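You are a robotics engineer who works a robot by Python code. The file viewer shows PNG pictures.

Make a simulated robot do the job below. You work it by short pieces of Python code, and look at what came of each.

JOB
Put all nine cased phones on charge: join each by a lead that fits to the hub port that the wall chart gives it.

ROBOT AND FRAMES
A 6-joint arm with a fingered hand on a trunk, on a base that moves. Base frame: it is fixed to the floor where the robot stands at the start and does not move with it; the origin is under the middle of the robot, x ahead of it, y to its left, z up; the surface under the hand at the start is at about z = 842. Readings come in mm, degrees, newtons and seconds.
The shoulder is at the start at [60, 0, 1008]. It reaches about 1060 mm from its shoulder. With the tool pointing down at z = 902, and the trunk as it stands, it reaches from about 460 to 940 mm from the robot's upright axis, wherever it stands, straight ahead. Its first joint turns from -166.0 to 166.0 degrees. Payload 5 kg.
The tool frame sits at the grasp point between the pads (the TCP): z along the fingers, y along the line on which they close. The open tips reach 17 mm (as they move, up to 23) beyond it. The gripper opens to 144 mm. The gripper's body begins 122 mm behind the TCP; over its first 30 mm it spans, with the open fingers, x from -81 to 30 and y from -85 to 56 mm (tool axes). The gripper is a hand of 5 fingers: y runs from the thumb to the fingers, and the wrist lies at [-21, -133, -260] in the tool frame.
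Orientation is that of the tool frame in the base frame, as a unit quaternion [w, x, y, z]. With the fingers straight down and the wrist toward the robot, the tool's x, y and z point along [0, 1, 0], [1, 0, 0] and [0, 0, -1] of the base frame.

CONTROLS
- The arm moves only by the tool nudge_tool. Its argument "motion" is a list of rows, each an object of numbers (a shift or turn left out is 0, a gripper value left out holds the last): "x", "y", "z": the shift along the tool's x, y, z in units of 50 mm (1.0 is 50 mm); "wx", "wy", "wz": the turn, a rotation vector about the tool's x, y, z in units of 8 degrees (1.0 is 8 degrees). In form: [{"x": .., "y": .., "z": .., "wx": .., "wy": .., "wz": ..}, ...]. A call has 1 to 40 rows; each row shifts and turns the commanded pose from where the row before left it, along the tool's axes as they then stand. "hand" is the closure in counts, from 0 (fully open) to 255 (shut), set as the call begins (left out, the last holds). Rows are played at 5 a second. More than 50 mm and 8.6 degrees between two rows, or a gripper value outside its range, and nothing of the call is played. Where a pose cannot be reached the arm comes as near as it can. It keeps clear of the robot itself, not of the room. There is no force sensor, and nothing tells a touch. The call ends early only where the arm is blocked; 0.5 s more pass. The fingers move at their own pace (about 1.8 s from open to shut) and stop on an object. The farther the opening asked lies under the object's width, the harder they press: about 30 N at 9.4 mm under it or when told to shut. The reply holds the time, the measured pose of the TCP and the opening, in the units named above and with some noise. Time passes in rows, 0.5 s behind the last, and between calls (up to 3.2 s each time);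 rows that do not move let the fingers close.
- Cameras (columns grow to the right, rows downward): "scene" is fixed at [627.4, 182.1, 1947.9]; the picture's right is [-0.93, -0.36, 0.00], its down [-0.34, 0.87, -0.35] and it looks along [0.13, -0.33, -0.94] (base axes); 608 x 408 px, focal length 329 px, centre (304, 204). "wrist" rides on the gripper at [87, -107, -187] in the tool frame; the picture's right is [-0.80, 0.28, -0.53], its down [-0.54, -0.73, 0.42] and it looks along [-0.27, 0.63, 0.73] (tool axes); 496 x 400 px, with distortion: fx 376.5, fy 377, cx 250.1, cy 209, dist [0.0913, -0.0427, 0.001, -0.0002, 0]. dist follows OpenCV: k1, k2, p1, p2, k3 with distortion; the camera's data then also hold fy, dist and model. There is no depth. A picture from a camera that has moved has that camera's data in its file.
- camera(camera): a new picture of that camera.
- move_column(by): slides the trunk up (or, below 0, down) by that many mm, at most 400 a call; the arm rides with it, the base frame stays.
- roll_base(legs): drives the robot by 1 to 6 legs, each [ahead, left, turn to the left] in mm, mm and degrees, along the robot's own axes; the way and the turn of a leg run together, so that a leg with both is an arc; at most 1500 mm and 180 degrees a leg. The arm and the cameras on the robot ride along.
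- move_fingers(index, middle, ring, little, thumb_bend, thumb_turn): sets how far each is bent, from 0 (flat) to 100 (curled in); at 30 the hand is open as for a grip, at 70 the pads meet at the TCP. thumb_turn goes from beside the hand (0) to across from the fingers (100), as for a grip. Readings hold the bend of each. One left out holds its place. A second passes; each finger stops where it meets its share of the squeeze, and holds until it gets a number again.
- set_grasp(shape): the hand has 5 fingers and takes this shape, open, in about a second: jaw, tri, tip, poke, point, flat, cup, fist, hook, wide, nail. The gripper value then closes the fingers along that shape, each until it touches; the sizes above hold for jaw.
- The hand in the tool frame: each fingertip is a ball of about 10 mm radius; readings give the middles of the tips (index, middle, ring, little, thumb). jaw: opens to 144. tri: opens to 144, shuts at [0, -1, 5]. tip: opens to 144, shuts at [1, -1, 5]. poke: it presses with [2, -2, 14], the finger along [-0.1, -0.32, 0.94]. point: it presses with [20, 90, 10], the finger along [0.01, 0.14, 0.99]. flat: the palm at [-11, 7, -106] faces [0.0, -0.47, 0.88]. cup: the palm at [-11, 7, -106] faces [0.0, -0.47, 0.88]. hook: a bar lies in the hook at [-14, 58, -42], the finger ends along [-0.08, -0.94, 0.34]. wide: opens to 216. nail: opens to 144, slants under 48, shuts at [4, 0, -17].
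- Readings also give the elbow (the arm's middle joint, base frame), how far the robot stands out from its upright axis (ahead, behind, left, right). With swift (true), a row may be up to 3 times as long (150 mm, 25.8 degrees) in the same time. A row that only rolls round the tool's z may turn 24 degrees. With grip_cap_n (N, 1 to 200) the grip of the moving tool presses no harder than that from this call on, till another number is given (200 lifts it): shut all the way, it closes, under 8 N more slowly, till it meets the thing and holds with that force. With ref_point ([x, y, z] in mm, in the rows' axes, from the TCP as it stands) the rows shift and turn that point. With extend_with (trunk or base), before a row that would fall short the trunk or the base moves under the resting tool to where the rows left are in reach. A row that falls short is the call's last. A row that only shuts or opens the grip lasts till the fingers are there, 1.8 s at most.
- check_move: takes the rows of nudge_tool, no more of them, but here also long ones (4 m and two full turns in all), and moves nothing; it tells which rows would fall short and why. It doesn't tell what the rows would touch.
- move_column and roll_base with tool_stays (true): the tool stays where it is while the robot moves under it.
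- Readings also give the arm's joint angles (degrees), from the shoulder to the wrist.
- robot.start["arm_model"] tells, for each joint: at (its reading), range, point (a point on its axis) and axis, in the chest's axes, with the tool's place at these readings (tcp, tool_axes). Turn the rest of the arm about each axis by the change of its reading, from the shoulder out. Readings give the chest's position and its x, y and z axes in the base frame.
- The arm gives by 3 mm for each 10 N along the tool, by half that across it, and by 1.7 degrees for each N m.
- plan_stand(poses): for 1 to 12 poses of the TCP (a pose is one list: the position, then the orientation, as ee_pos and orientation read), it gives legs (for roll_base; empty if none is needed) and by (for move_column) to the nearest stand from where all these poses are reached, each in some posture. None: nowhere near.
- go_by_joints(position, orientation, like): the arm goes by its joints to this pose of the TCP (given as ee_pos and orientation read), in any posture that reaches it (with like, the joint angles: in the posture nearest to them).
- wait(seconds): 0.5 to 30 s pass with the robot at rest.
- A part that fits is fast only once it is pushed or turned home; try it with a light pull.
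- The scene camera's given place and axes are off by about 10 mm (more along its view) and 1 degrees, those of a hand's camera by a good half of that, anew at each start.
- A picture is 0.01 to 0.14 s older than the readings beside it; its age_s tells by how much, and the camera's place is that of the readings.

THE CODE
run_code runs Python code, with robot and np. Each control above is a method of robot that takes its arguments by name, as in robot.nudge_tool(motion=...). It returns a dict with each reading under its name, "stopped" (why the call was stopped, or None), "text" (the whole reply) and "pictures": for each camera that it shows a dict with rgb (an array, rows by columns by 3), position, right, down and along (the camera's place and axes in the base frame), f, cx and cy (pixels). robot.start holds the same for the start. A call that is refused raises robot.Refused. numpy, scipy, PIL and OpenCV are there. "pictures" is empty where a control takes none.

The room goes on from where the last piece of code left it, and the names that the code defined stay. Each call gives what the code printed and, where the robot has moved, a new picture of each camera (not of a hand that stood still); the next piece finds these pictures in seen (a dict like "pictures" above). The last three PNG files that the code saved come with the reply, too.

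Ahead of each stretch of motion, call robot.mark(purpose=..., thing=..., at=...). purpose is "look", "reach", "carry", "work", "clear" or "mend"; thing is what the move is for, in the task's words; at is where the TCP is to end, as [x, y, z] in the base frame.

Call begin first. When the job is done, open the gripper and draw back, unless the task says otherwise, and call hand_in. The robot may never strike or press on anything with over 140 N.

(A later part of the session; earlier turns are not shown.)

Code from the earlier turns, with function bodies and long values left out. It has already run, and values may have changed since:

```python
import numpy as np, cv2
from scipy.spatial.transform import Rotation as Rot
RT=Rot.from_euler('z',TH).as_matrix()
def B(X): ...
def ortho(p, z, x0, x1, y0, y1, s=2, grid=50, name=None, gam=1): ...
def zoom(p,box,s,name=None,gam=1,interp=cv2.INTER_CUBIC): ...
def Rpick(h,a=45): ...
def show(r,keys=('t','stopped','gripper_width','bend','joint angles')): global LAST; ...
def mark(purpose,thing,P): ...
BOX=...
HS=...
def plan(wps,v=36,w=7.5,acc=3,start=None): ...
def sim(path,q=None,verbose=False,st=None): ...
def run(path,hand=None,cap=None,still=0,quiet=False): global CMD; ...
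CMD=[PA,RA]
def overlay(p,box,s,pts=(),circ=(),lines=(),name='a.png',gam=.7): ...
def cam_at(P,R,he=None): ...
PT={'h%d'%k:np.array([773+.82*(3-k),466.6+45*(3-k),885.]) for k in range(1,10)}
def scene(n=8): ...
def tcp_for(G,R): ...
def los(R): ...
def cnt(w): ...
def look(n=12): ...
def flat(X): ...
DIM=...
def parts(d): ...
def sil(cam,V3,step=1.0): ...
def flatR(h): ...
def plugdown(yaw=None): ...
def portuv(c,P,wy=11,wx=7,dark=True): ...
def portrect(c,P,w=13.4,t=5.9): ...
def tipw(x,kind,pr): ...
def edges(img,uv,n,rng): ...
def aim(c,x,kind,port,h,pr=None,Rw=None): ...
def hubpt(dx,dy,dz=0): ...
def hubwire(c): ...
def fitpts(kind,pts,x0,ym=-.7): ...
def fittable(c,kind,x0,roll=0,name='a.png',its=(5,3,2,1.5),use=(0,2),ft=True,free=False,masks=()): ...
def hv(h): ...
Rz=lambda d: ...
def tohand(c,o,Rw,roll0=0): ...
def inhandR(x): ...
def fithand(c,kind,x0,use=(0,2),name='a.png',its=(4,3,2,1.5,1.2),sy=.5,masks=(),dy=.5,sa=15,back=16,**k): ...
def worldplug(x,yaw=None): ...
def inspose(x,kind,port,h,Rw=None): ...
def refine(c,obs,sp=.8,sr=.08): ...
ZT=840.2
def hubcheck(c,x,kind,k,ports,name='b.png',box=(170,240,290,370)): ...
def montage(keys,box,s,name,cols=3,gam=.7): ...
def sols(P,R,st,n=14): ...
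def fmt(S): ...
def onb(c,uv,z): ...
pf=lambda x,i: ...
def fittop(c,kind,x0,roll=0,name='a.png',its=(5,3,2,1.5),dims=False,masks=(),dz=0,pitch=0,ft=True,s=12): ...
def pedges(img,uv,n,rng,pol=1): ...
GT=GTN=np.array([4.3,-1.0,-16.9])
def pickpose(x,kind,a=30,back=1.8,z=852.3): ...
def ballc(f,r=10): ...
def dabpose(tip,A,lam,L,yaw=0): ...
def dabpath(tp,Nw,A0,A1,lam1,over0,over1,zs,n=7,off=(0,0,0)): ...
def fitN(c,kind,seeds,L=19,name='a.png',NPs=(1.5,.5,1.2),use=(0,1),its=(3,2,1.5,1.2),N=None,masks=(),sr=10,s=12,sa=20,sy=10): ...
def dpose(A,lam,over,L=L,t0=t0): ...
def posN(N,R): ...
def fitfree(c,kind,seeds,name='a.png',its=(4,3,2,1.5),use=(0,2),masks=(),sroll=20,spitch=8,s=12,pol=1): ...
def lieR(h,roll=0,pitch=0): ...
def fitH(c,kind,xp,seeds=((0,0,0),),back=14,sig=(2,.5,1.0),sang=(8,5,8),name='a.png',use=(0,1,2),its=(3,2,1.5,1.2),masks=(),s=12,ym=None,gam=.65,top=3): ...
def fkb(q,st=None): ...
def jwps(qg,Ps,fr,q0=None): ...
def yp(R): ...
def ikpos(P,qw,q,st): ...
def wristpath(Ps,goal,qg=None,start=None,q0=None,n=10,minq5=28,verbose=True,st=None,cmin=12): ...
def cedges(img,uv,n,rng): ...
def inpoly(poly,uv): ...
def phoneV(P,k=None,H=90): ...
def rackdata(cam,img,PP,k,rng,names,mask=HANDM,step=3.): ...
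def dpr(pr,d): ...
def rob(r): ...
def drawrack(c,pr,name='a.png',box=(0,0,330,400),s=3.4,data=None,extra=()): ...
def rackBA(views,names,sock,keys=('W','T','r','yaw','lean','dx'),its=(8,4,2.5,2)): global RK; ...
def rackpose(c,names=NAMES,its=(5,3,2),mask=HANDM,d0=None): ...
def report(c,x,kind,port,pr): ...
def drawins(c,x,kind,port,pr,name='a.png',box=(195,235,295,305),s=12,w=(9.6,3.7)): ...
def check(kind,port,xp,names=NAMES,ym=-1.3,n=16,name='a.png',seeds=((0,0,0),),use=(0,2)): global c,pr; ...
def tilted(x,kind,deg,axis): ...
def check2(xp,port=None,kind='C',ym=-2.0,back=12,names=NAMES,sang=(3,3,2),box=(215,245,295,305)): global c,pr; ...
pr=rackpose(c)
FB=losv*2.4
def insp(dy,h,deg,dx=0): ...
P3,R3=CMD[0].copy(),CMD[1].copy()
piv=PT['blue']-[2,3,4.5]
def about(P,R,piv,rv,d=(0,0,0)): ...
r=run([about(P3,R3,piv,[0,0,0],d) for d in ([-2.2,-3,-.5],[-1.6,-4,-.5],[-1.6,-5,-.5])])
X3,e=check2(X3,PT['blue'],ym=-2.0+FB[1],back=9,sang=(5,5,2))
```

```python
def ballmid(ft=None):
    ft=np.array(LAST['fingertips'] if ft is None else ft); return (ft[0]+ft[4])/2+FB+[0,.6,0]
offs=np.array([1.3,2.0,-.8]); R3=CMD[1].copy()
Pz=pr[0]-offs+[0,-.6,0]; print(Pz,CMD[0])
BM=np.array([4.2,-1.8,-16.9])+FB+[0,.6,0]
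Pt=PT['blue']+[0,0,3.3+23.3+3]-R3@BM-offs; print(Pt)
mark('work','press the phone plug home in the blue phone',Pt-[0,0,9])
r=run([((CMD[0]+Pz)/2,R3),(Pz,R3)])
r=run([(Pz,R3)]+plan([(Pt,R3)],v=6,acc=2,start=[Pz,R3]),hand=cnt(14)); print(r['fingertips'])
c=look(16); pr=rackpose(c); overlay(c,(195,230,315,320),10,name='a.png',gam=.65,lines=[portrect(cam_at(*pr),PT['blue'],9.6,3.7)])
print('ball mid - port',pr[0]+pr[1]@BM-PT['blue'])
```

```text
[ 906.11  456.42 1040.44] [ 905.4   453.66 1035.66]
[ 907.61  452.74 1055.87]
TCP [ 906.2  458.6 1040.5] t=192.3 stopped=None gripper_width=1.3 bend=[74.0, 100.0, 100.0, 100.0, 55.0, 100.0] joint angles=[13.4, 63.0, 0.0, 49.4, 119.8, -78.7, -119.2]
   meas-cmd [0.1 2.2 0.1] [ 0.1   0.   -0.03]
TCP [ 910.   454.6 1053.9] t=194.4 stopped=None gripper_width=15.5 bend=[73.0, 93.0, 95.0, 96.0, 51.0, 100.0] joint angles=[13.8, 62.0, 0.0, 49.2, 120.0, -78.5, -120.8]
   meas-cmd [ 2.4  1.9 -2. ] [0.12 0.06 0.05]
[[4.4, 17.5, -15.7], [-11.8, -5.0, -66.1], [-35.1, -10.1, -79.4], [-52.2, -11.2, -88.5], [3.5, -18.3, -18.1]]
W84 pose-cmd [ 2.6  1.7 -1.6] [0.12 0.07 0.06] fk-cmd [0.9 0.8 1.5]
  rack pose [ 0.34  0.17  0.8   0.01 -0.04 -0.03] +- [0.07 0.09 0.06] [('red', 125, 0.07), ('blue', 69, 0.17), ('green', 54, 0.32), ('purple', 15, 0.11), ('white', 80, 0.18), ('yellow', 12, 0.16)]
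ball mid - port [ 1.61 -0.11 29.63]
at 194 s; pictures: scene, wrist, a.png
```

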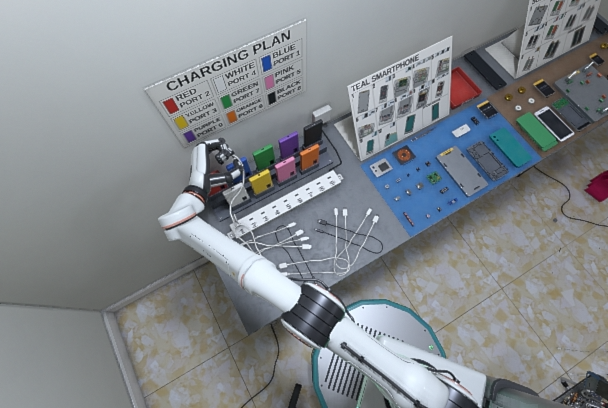

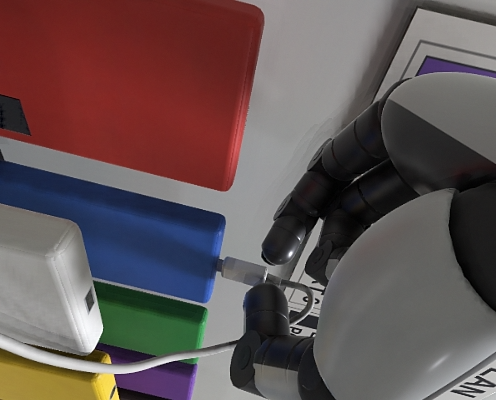

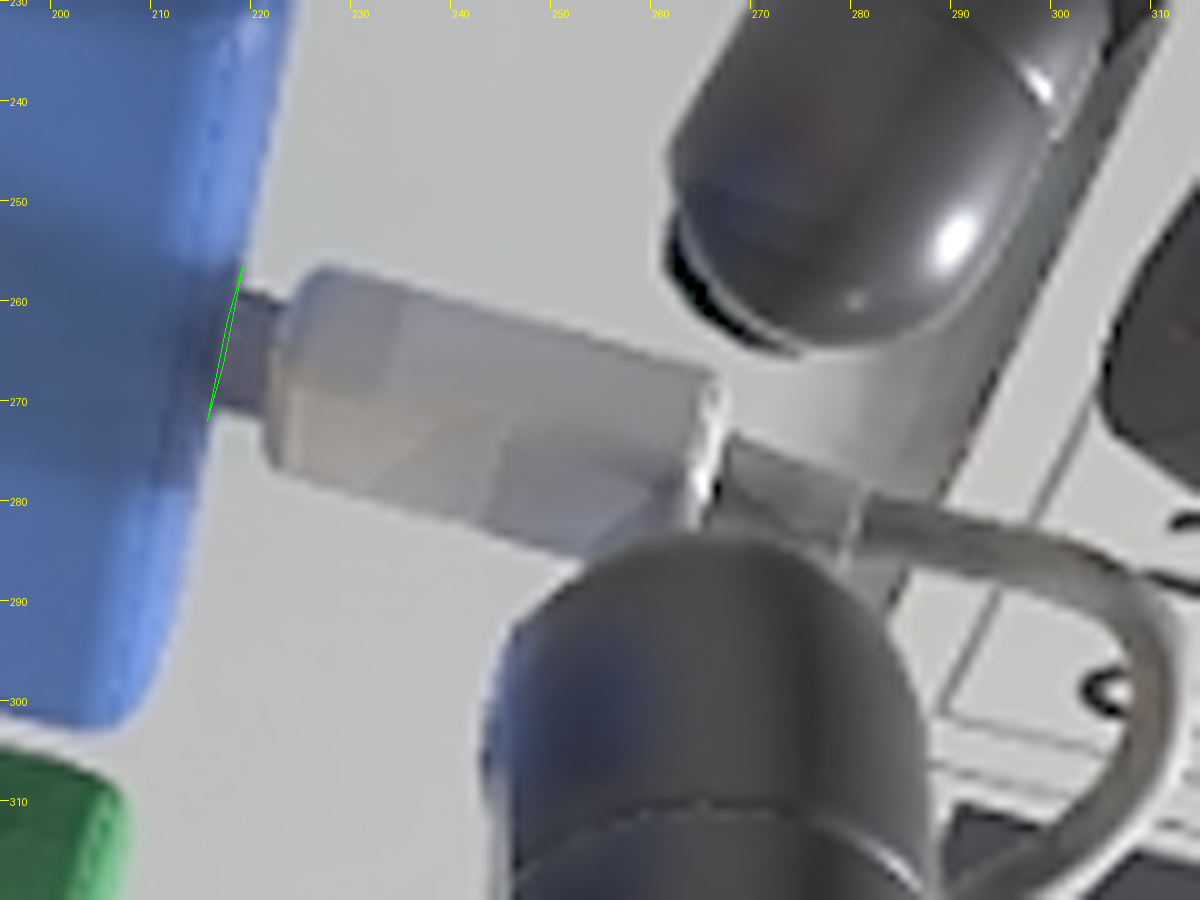

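```python
P4=CMD[0]+[-2.4,0,1.2]
r=run([(P4,R3)]*4,hand=255,cap=13); print(r['fingertips'])
r=run([(P4+d,R3) for d in ([0,0,-2.5],[0,-.3,-5],[0,-.6,-7],[.5,-.8,-8.5],[-.5,-1,-10])]); print(r['fingertips'])
c=look(16); pr=rackpose(c); overlay(c,(195,230,315,320),10,name='a.png',gam=.65,lines=[portrect(cam_at(*pr),PT['blue'],9.6,3.7)])
print('ball mid - port',pr[0]+pr[1]@BM-PT['blue'],'pose-cmd',pr[0]-CMD[0])
```

```text
TCP [ 906.1  452.7 1057.3] t=195.6 stopped=None gripper_width=0.3 bend=[75.0, 95.0, 97.0, 98.0, 56.0, 100.0] joint angles=[13.8, 61.0, 0.0, 50.9, 119.7, -78.5, -120.0]
   meas-cmd [ 0.9 -0.   0.2] [ 0.16  0.15 -0.  ]
[[5.5, 10.5, -14.5], [-11.4, -4.8, -72.3], [-34.1, -10.2, -82.4], [-50.8, -11.3, -91.5], [2.6, -11.8, -18.1]]
TCP [ 907.1  452.8 1051.8] t=197.0 stopped=None gripper_width=1.1 bend=[75.0, 100.0, 100.0, 100.0, 55.0, 100.0] joint angles=[13.8, 61.5, 0.0, 50.7, 119.4, -78.4, -119.5]
   meas-cmd [2.3 1.1 4.7] [ 0.2  -0.19  0.23]
[[5.2, 10.2, -16.5], [-11.9, -2.6, -83.4], [-35.1, -6.4, -93.8], [-52.5, -7.2, -99.7], [2.4, -11.7, -18.3]]
W85 pose-cmd [2.  1.1 4.3] [ 0.18 -0.22  0.13] fk-cmd [1.1 0.4 6.7]
  rack pose [ 0.28  1.67  0.68  0.    0.   -0.09] +- [0.07 0.11 0.05] [('red', 122, 0.08), ('blue', 69, 0.18), ('green', 53, 0.21), ('purple', 19, 0.12), ('white', 92, 0.12), ('yellow', 14, 0.33)]
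ball mid - port [-1.96 -0.19 26.62] pose-cmd [2.26 2.82 4.98]
at 197 s; pictures: scene, wrist, a.png
```

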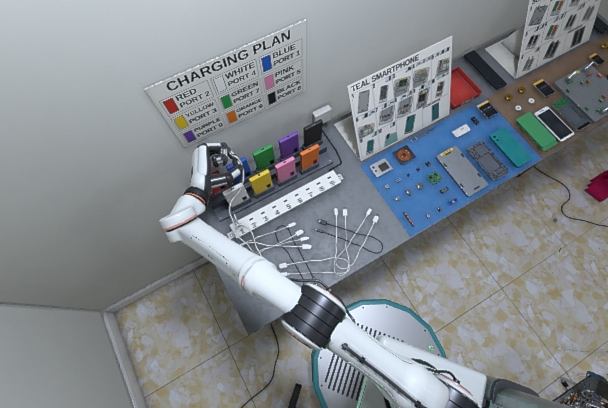

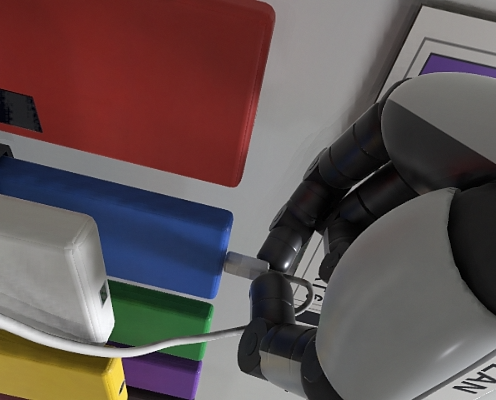

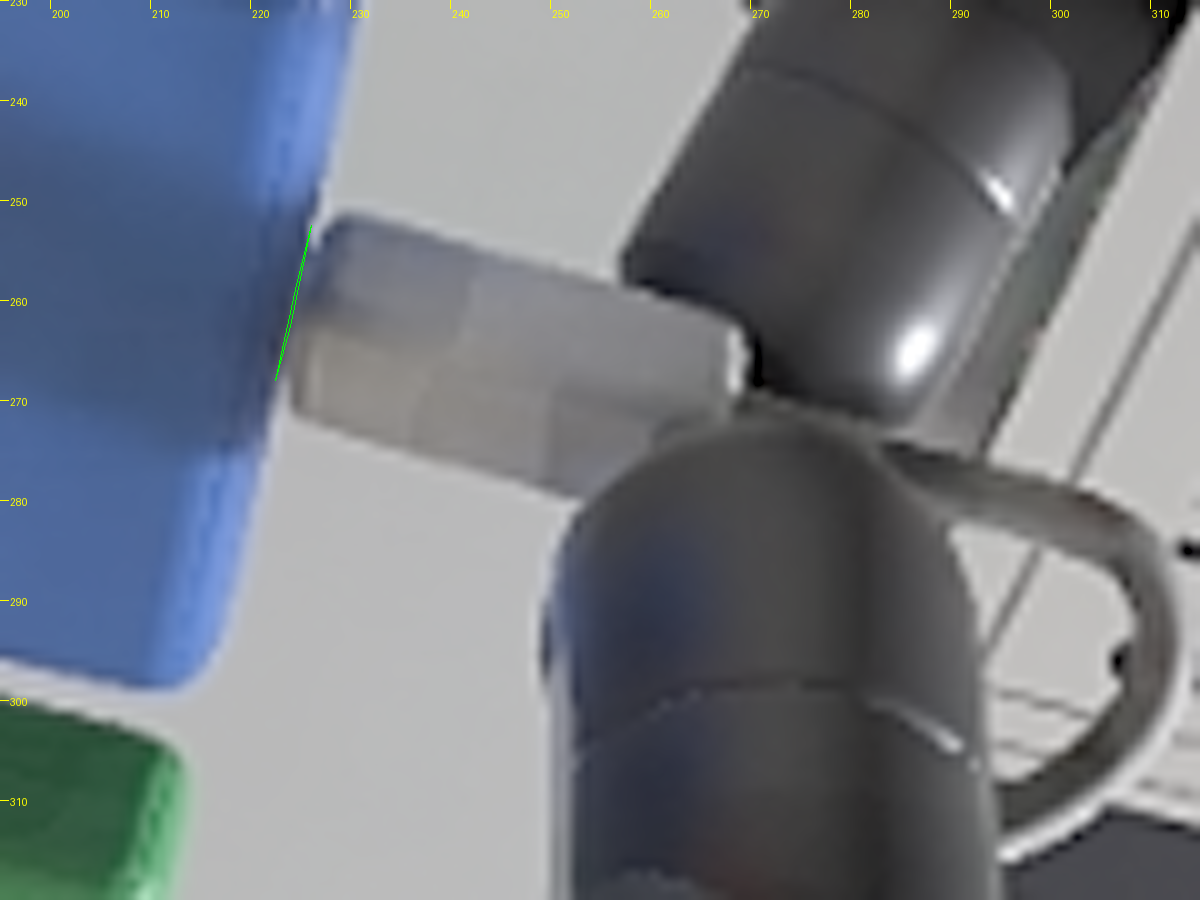

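```python
P5=CMD[0].copy()
mark('work','light pull on the phone plug',P5+[.8,1,7.8])
r=run([(P5+d,R3) for d in ([.4,.5,3],[.8,1,6],[.8,1,7.8])])
c=look(16); pr=rackpose(c); overlay(c,(205,240,275,290),14,name='a.png',gam=.65,lines=[portrect(cam_at(*pr),PT['blue'],9.6,3.7)])
print('pose-cmd',pr[0]-CMD[0])
s=scene(12); overlay(s,(190,150,390,340),5.5,name='c.png',gam=.8)
```

```text
TCP [ 905.8  454.8 1052.9] t=197.9 stopped=None gripper_width=0.7 bend=[75.0, 100.0, 100.0, 100.0, 55.0, 100.0] joint angles=[13.7, 61.4, 0.0, 50.4, 119.8, -78.5, -120.1]
   meas-cmd [ 0.3  2.  -2. ] [0.24 0.35 0.12]
W86 pose-cmd [ 1.4  1.9 -2. ] [0.24 0.27 0.08] fk-cmd [0.1 1.  1.6]
  rack pose [ 0.58  0.27  0.36 -0.03 -0.09 -0.08] +- [0.07 0.12 0.05] [('red', 122, 0.09), ('blue', 68, 0.14), ('green', 54, 0.19), ('purple', 20, 0.21), ('white', 87, 0.13), ('yellow', 14, 0.71)]
pose-cmd [ 1.93  2.21 -1.66]
at 198 s; pictures: scene, wrist, a.png, c.png
```

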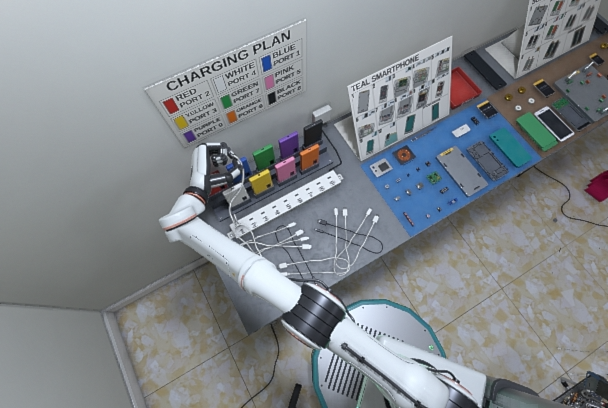

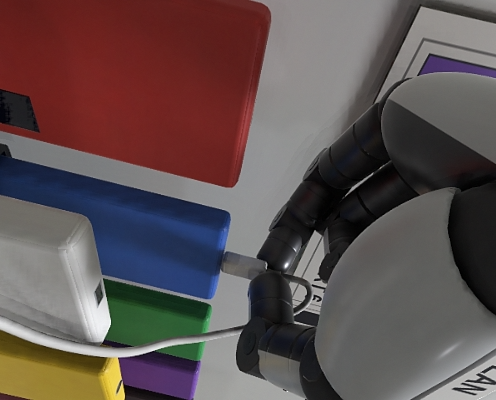

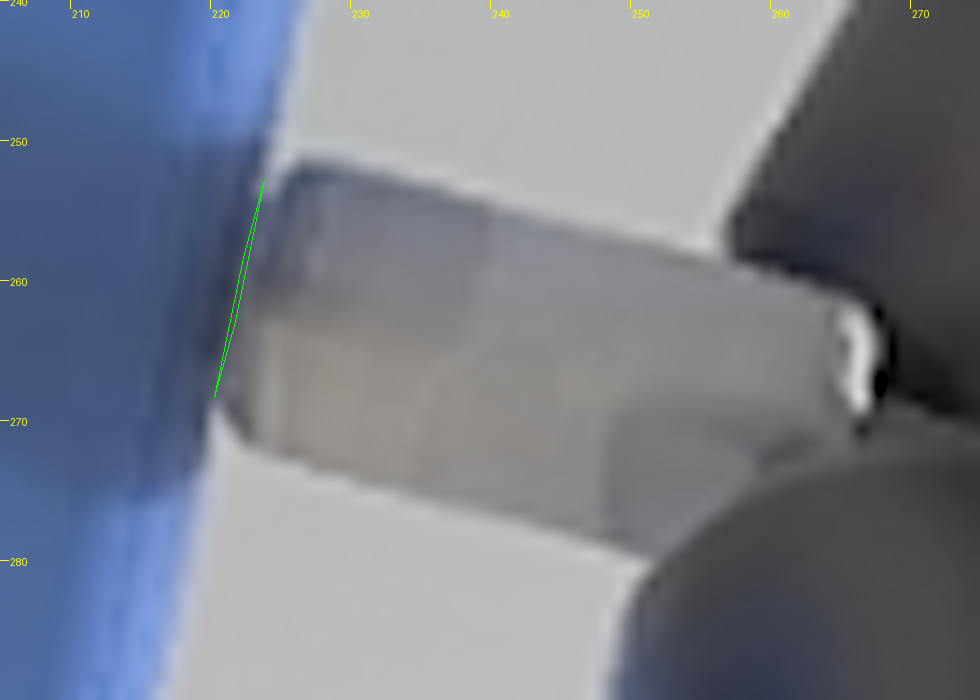

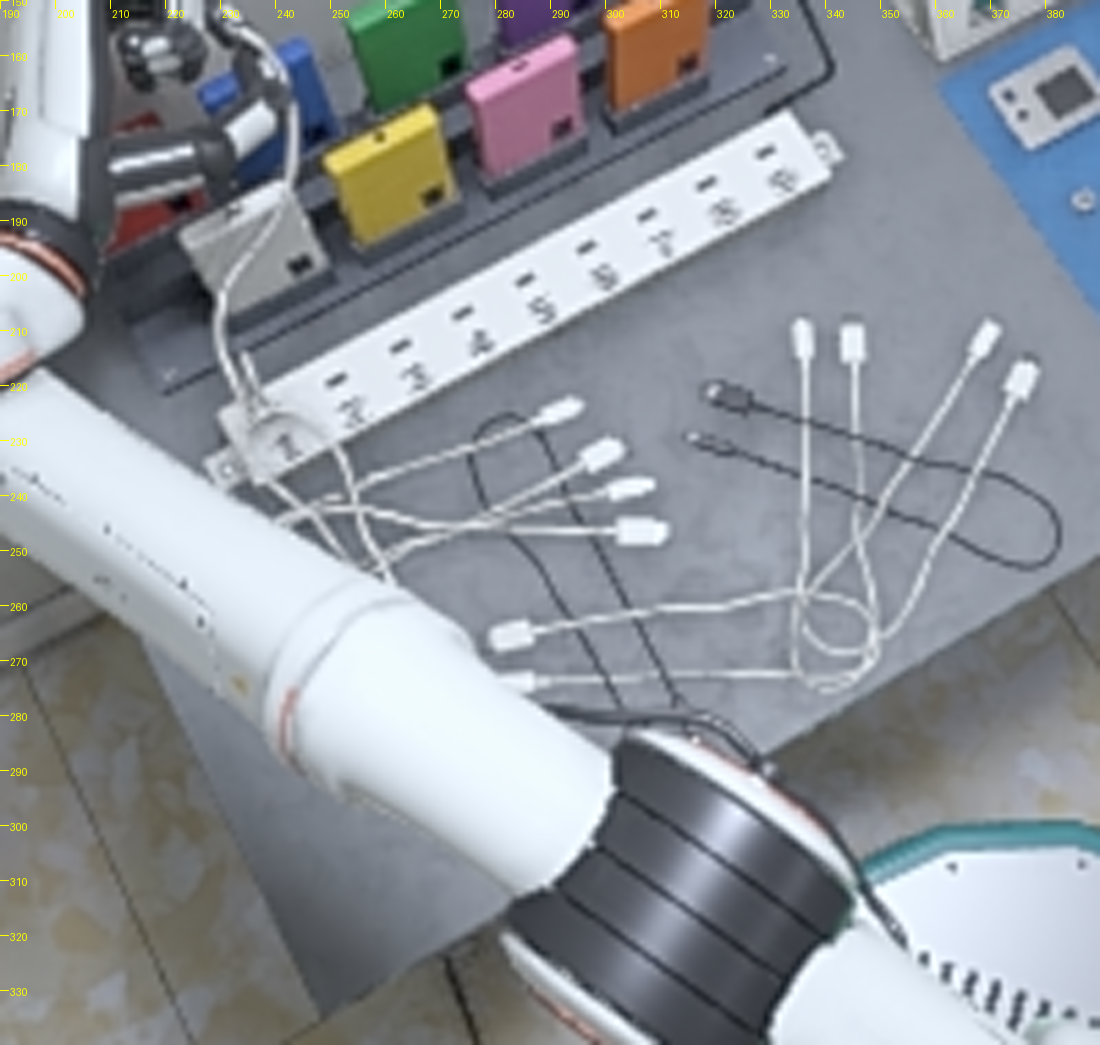

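```python
FB=np.zeros(3)
Pn=CMD[0]-[0,0,1]; zt=R3[:,2]; Pw=Pn-zt*40+[0,0,12]
Rg=Rpick(195,15); Pg=tcp_for([590,560,853],Rg)+los(Rg)*115; print(Pg)
W=wristpath([(820,520,1095),(690,540,1030)],(Pg,Rg),start=[Pw,R3])
path=plan([(Pw,R3)]+W,v=30,w=7.5,start=[Pn,R3]); ok,q=sim(path)
mark('clear','phone plug in the blue phone',Pw)
if ok:
    r=run([(Pn,R3)]*2+path[:5],hand=cnt(30)) if False else run([(Pn,R3)]*2+path,hand=cnt(46))
    c=look(12); zoom(c,(0,0,496,400),2.2,'b.png',gam=.75)
    s=scene(12); ortho(s,844,440,950,300,720,s=2.4,name='a.png',grid=50)
```

```text
[584.13 499.13 932.41]
  wristpath turn 165 (direct 126) clear 65 (60, 0) [[-73, 27, 16], [-60, 46, 28], [-53, 61, 29], [-40, 72, 27], [-12, 92, 18]]
  sim: rows 27 err 0.0 jump 18 margin 18 q5 29..95 clear 25 ('knuckle', 'wall') q [  36.   41.    0.   85. -118.  -95.   97.]
TCP [584.8 498.5 933.5] t=205.3 stopped=None gripper_width=44.4 bend=[67.0, 93.0, 95.0, 96.0, 48.0, 100.0] joint angles=[36.2, 40.8, 0.0, 85.3, -118.0, -94.8, 97.0]
   meas-cmd [ 0.7 -0.6  1.1] [-0.16 -0.06 -0.07]
W87 pose-cmd [ 0.4 -0.5  1.3] [-0.11  0.02 -0.09] fk-cmd [-0.2 -0.2  1.8]
at 205 s; pictures: scene, wrist, b.png, a.png
```

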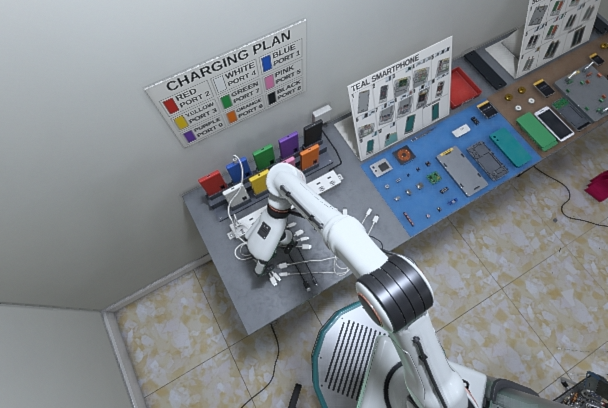

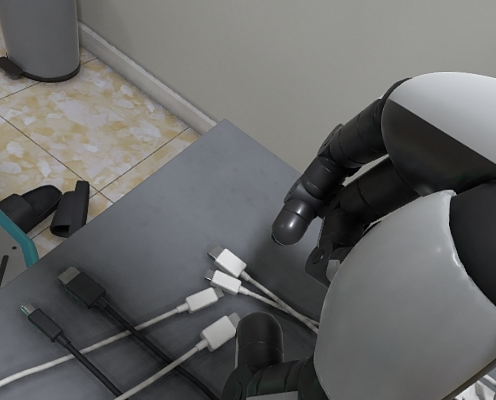

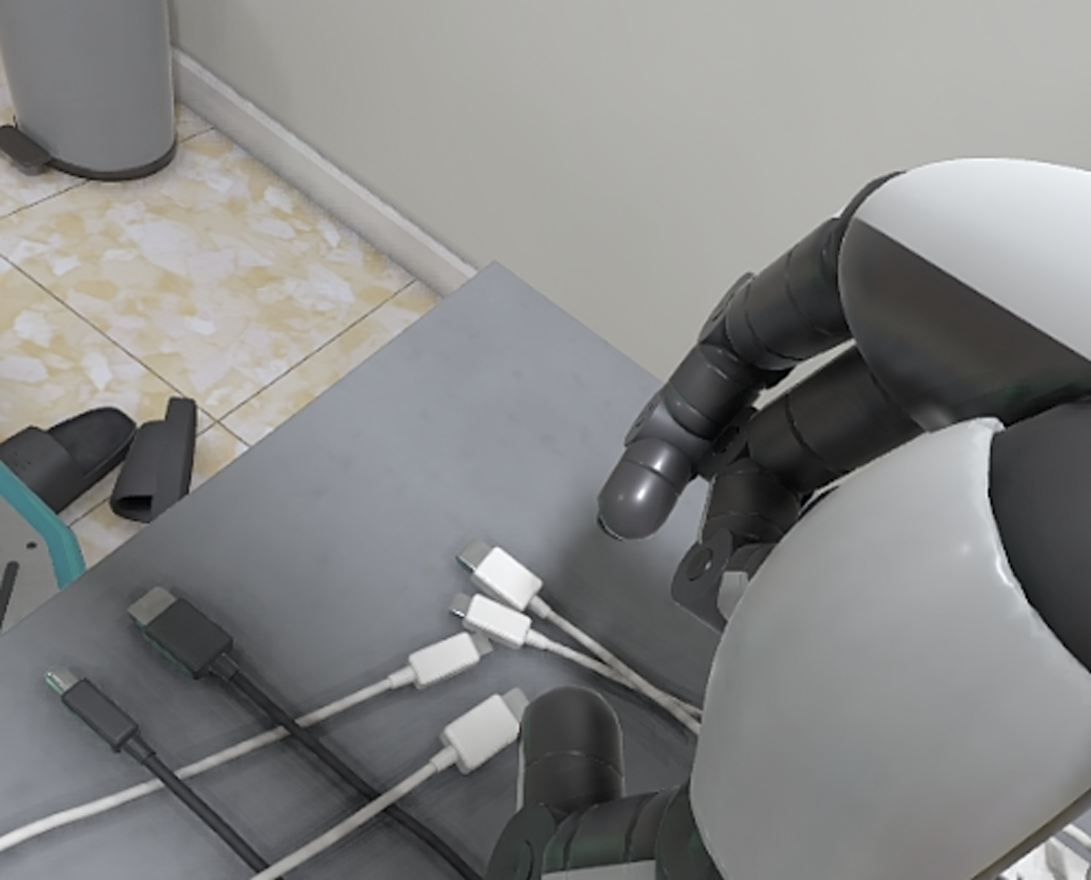

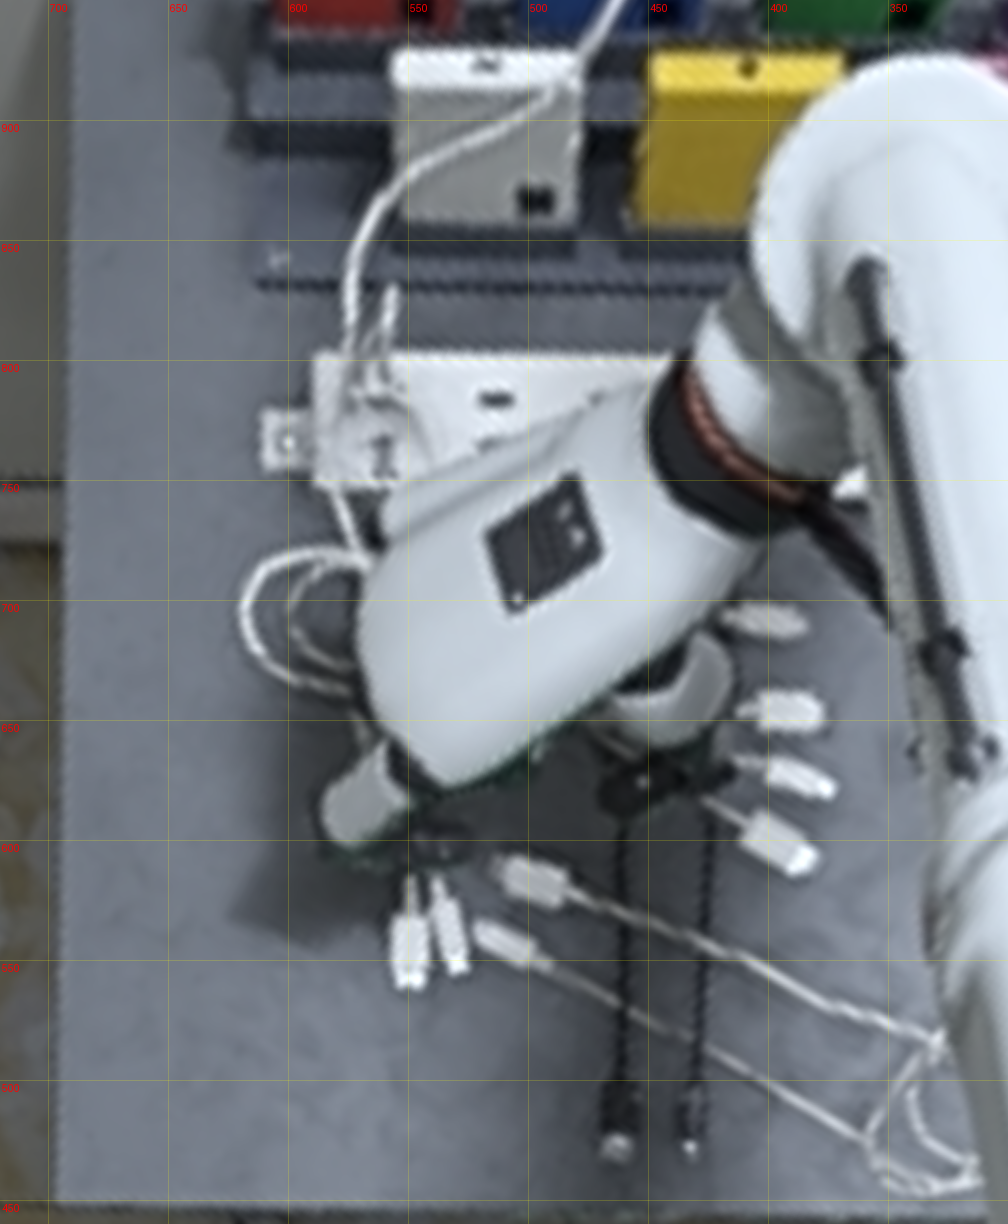

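```python
def seed(c,uv0,uv1,z):
    g0=onb(c,uv0,ZT+z); g1=onb(c,uv1,ZT+z); return [g0[0],g0[1],np.degrees(np.arctan2(*(g0-g1)[[1,0]]))]
c=look(24); Cv=c
LP={}
LP['L2A']=fittop(c,'A',seed(c,(219.5,254.5),(241.5,269.5),8),name=None,ft=False,its=(3,2,1.5))
LP['L2C']=fittop(c,'C',seed(c,(214.5,276.5),(239,287),6.5),name=None,ft=False,its=(3,2,1.5))
LP['L6C']=fittop(c,'C',seed(c,(215,293),(188,304),6.5),name=None,ft=False,its=(3,2,1.5))
LP['L6A']=fittop(c,'A',seed(c,(231,324),(205,339),8),name=None,its=(3,2,1.5))
def showplugs(c,names,box,s,name='a.png'):
    L=[]
    for n in names:
        k=n[2]; x=LP[n]; R=RT@lieR(x[2]); o=B([x[0],x[1],ZT+DIM[k]['Tb']/2])
        for V in parts(DIM[k]):
            p=sil(c,V@R.T+o)[5].tolist(); L.append(p+p[:1])
    overlay(c,box,s,lines=L,name=name,gam=.7)
showplugs(c,['L2A','L2C','L6C','L6A'],(170,235,290,360),9)
overlay(c,(10,255,130,360),9,name='b.png',gam=.5)
```

```text
W88 pose-cmd [ 0.4 -0.5  1.3] [-0.11  0.02 -0.09] fk-cmd [-0.2 -0.2  1.8]
top fit [ 545.42  549.18 -180.97   23.32   15.7 ] n 37 res 0.12
top fit [ 552.35  530.49 -165.47   23.32   11.96] n 37 res 0.09
top fit [562.39 519.36  62.36  23.33  12.  ] n 37 res 0.05
top fit [586.32 507.47  70.67  23.3   15.73] n 34 res 0.15
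at 205 s; pictures: a.png, b.png
```

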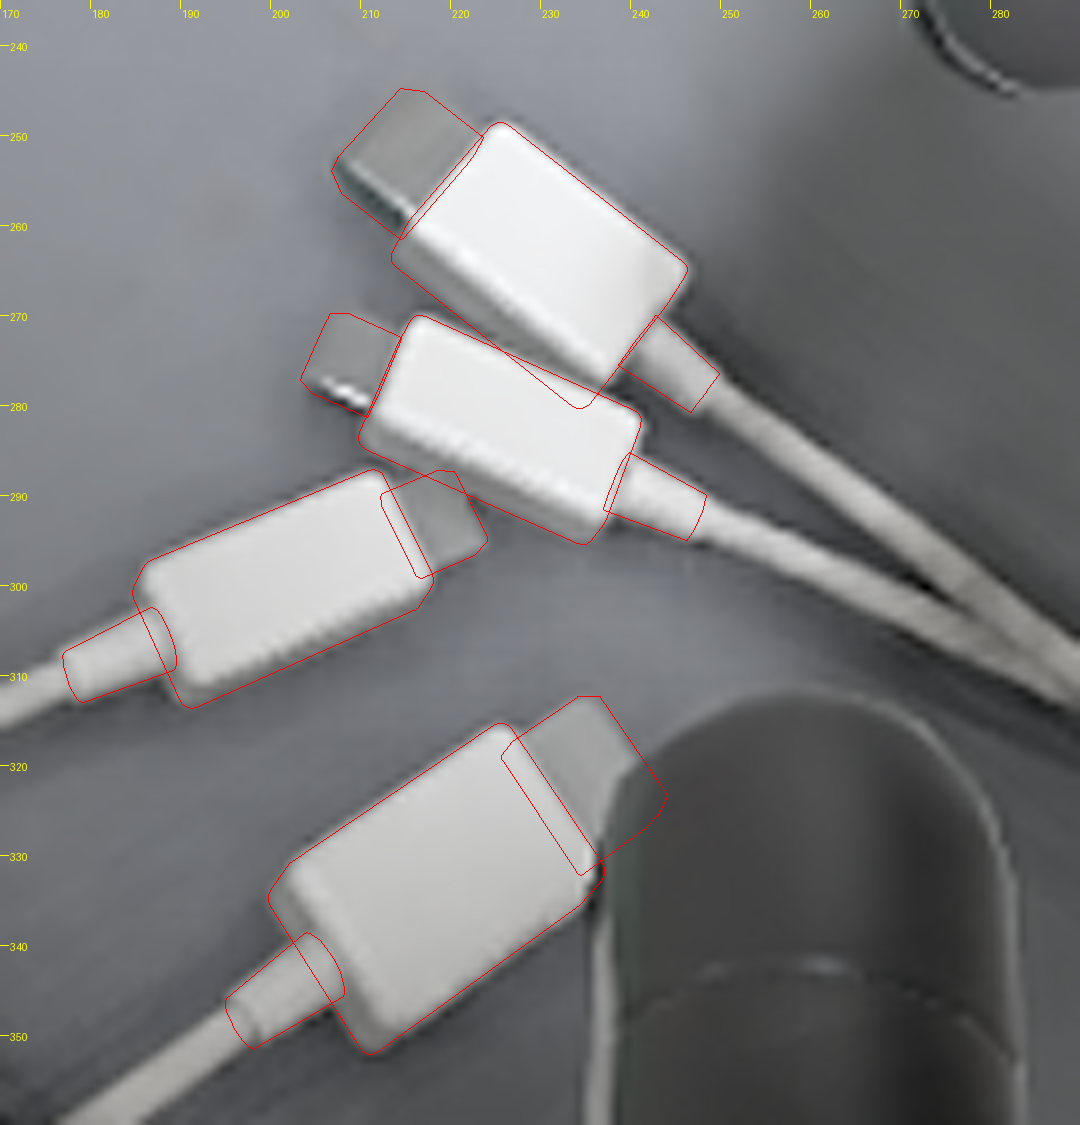

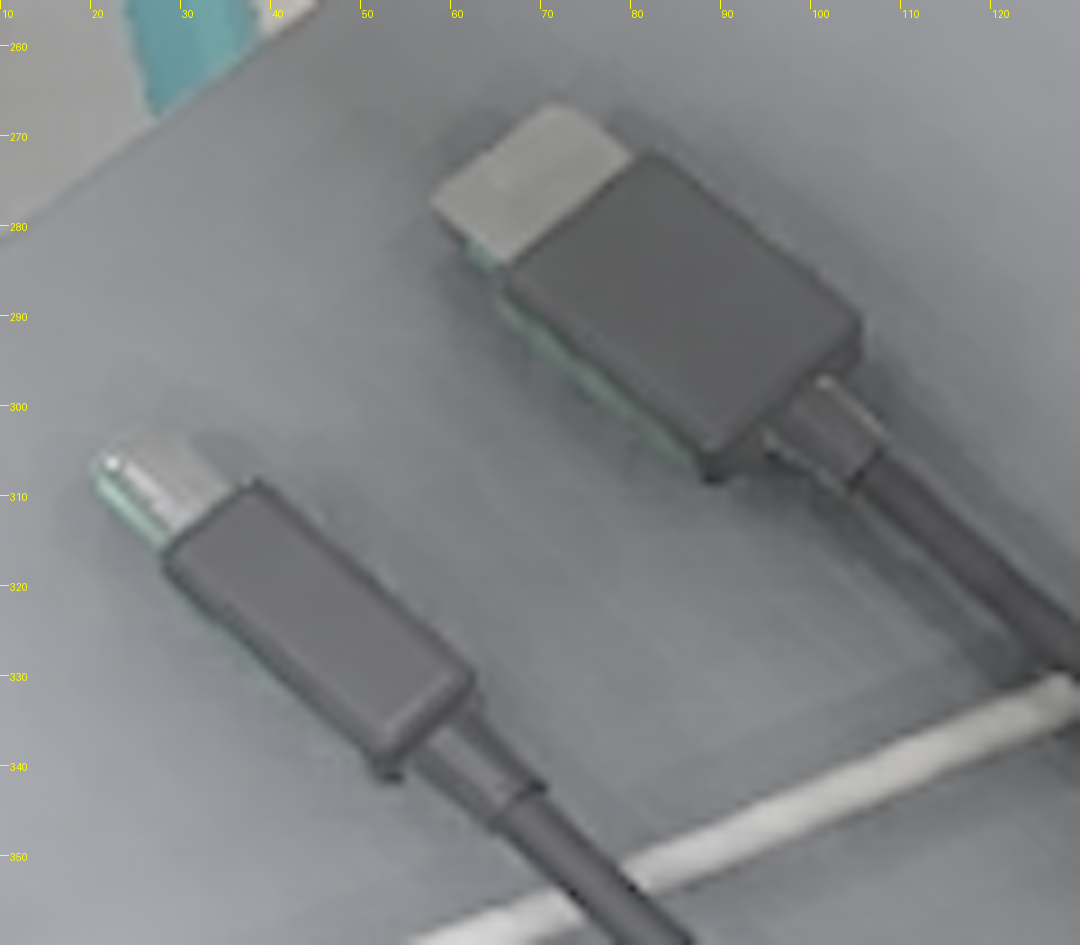

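```python
GT=GTN
R1=Rpick(179,3); Pg=np.array([549.5+4.0+.3,553.3,838.2]); Pg[0]=549.5-(R1@np.array([4,0,-7.]))[0]
print(Pg)
mark('reach','hub plug of the lead for the red phone',Pg)
path=plan([(Pg+[0,-14,42],R1),(Pg+[0,0,14],R1),(Pg,R1)],v=14,w=5,acc=3); ok,_=sim(path)
r=run(path,hand=cnt(21)); print(r['fingertips'])
c=look(12); showplugs(c,['L2A','L2C'],(200,215,330,345),8)
```

```text
[553.13 553.3  838.2 ]
  sim: rows 11 err 0.0 jump 6 margin 36 q5 55..93 clear 27 ('knuckle', 'table') q [  33.   35.    0.  110. -110.  -55.   70.]
TCP [552.8 551.5 840.2] t=207.8 stopped=None gripper_width=21.7 bend=[72.0, 93.0, 95.0, 96.0, 49.0, 100.0] joint angles=[32.7, 35.2, 0.0, 110.0, -111.1, -55.7, 70.6]
   meas-cmd [-0.3 -1.8  2. ] [-0.32  0.3   0.01]
[[4.4, 21.1, -16.8], [-12.6, -6.0, -66.4], [-35.0, -10.4, -79.4], [-51.3, -11.4, -86.9], [3.7, -21.0, -18.9]]
W89 pose-cmd [ 0.  -1.7  2.3] [-0.27  0.32 -0.05] fk-cmd [ 0.9 -1.6  2.8]
at 208 s; pictures: scene, wrist, a.png
```

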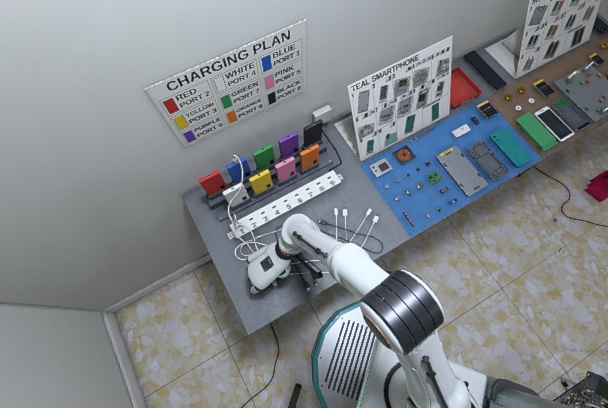

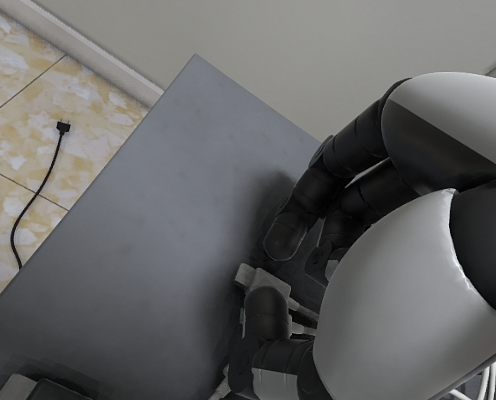

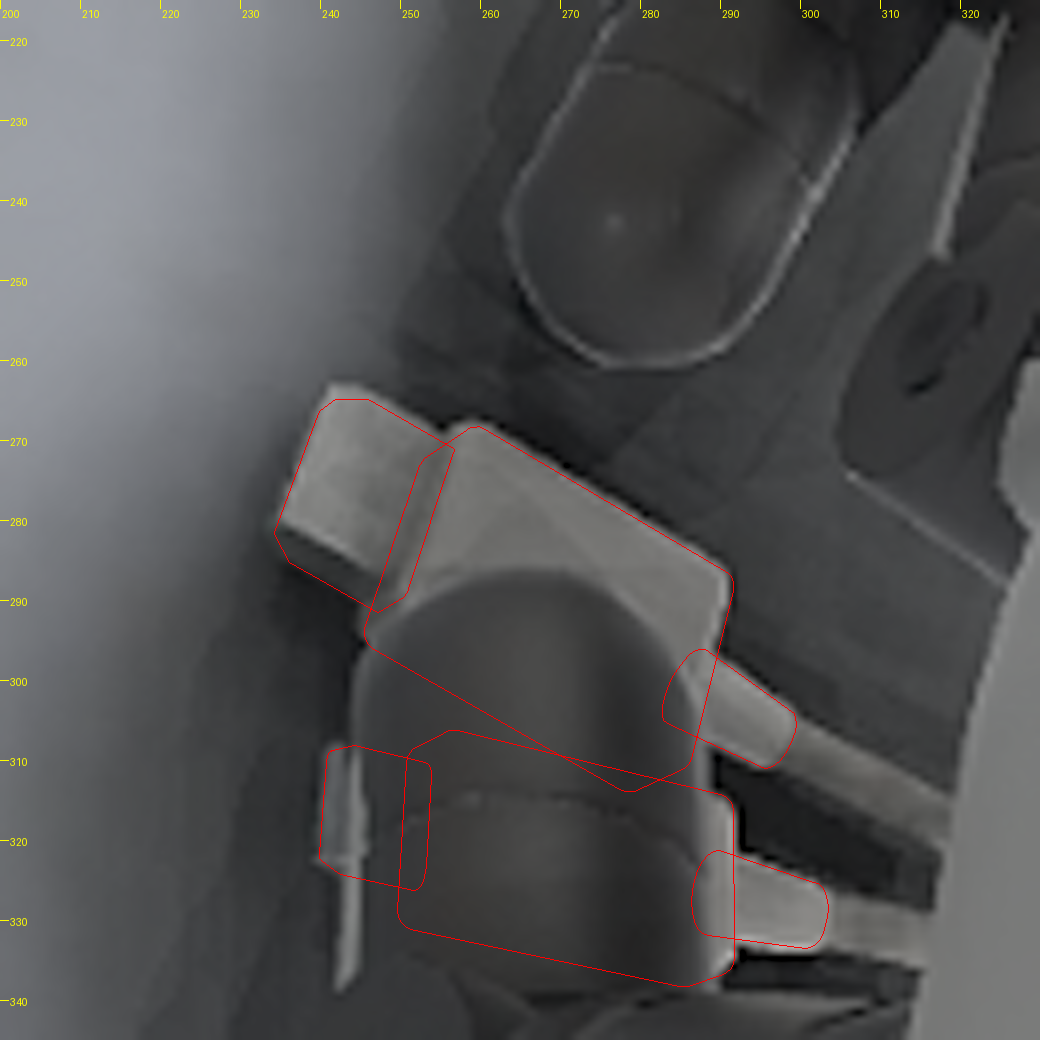

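```python
import inspect
print(HS); print(BOX); print(PT); print(LP)
c=look(); sc=scene()
zoom(c,(0,0,496,400),2,'a.png',gam=.7)
ortho(sc,ZT+5,430,1000,60,720,s=1.6,name='b.png',gam=.8)
```

```text
(c, kind, x0, roll=0, name='a.png', its=(5, 3, 2, 1.5), dims=False, masks=(), dz=0, pitch=0, ft=True, s=12, pol=1)
{'palm': ((-24, -10, -125), 58), 'palm2': ((-21, -65, -185), 50), 'wrist': ((-21, -133, -260), 48), 'cam': ((92, -114, -185), 23), 'curl': ((-58, 15, -68), 14), 'knuckle': ((5, 55, -45), 14), 'thumb': ((0, -55, -90), 24), 'curl2': ((-38, 38, -53), 14)}
{'table': ((449, -2000, 700), (1000, 697, 842)), 'hub': ((736, 165, 800), (792, 587, 872)), 'front': ((834, 195, 800), (856, 560, 998)), 'back': ((896, 145, 800), (916, 612, 1032)), 'wall': ((995, -2000, 0), (1200, 2000, 2500)), 'board': ((790, -450, 800), (1000, 52, 1140))}
{'h1': array([774.37, 558.49, 870.55]), 'h2': array([773.6 , 513.5 , 870.56]), 'h3': array([772.84, 468.5 , 870.56]), 'h4': array([772.07, 423.5 , 870.56]), 'h5': array([771.3 , 378.49, 870.56]), 'h6': array([770.54, 333.48, 870.56]), 'h7': array([769.78, 288.47, 870.56]), 'h8': array([769.02, 243.47, 870.56]), 'h9': array([768.26, 198.48, 870.56]), 'L3A': array([652.65, 394.23, 848.67]), 'L3s': array([690.25, 401.72, 847.68]), 'L5s': array([486.74, 432.64, 844.79]), 'L6A': array([582.16, 496.96, 847.53]), 'L6s': array([553.92, 510.17, 846.75]), 'L7s': array([651.94, 240.95, 846.75]), 'L9A': array([643.67, 304.08, 847.48]), 'red': array([ 909.24,  563.72, 1028.38]), 'L1A': array([495.1 , 665.04, 847.35]), 'L1boot': array([514.86, 663.77, 844.77]), 'corner': array([449.6 , 697.61, 840.04]), 'L2A': array([503.06, 561.61, 847.49]), 'L2s': array([505.12, 528.04, 846.83]), 'blue': array([ 907.62,  469.74, 1028.38]), 'white': array([850.54, 517.77, 992.63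]), 'yellow': array([848.93, 423.79, 992.63]), 'green': array([ 906.01,  375.75, 1028.38]), 'purple': array([ 904.4 ,  281.76, 1028.38]), 'black': array([ 902.78,  187.78, 1028.38]), 'pink': array([847.32, 329.8 , 992.63]), 'orange': array([845.7 , 235.82, 992.63])}
{'L2A': array([ 545.42,  549.18, -180.97]), 'L2C': array([ 552.35,  530.49, -165.47]), 'L6C': array([562.39, 519.36,  62.36]), 'L6A': array([586.32, 507.47,  70.67])}
W90 pose-cmd [ 0.  -1.7  2.3] [-0.27  0.32 -0.05] fk-cmd [ 0.9 -1.6  2.8]
at 208 s; pictures: a.png, b.png
```

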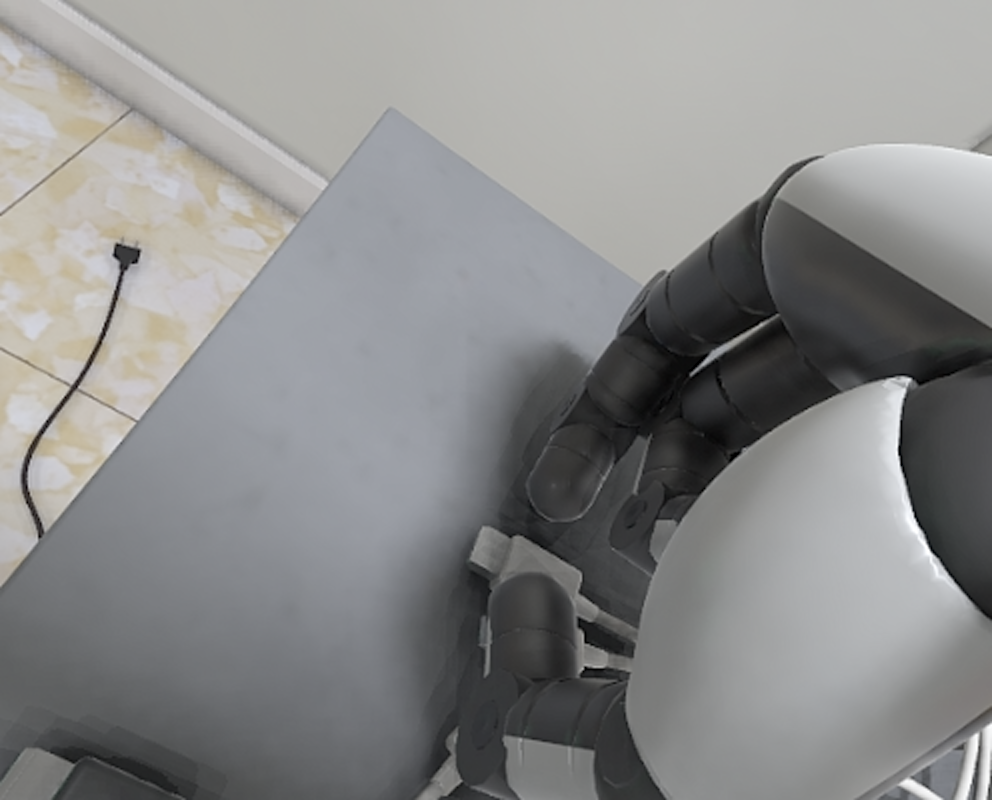

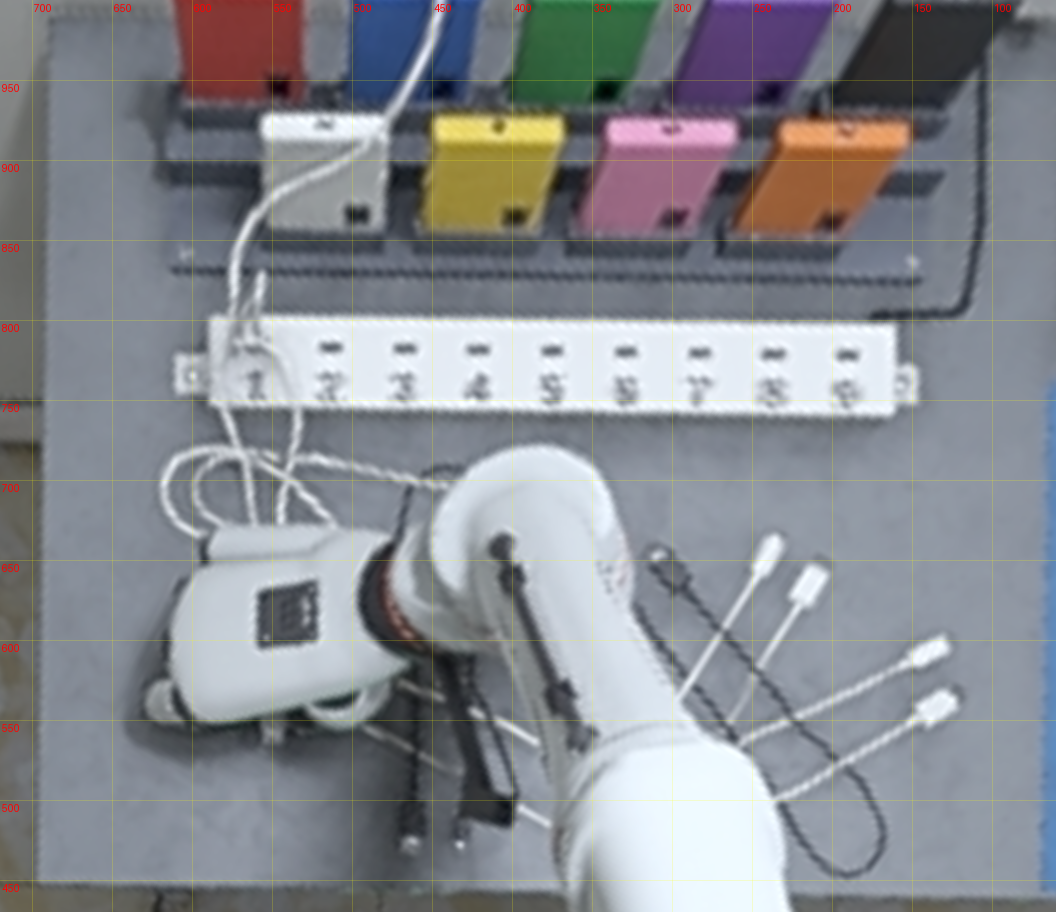

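```python
print(CMD[0],LAST['fingertips'],LAST['bend'])
P0,R0=CMD[0].copy(),CMD[1].copy()
mark('reach','hub plug of the lead for the red phone',P0)
run([(P0,R0)],hand=255,cap=5,still=2)
print(LAST['fingertips'])
c=look(); zoom(c,(200,220,340,380),6,'a.png',gam=.7)
```

```text
[553.13 553.3  838.2 ] [[4.4, 21.1, -16.8], [-12.6, -6.0, -66.4], [-35.0, -10.4, -79.4], [-51.3, -11.4, -86.9], [3.7, -21.0, -18.9]] [72.0, 93.0, 95.0, 96.0, 49.0, 100.0]
TCP [552.9 551.8 840.3] t=209.5 stopped=None gripper_width=10.1 bend=[74.0, 98.0, 100.0, 100.0, 51.0, 100.0] joint angles=[32.6, 35.2, 0.0, 110.1, -111.1, -55.6, 70.5]
   meas-cmd [-0.2 -1.5  2.1] [-0.28  0.19  0.01]
[[4.1, 13.7, -15.5], [-12.0, -6.8, -79.1], [-34.8, -9.4, -88.8], [-50.6, -9.5, -96.7], [3.6, -16.5, -18.9]]
W91 pose-cmd [ 0.  -1.4  2.4] [-0.26  0.23 -0.06] fk-cmd [ 0.  -1.   2.3]
at 210 s; pictures: scene, wrist, a.png
```

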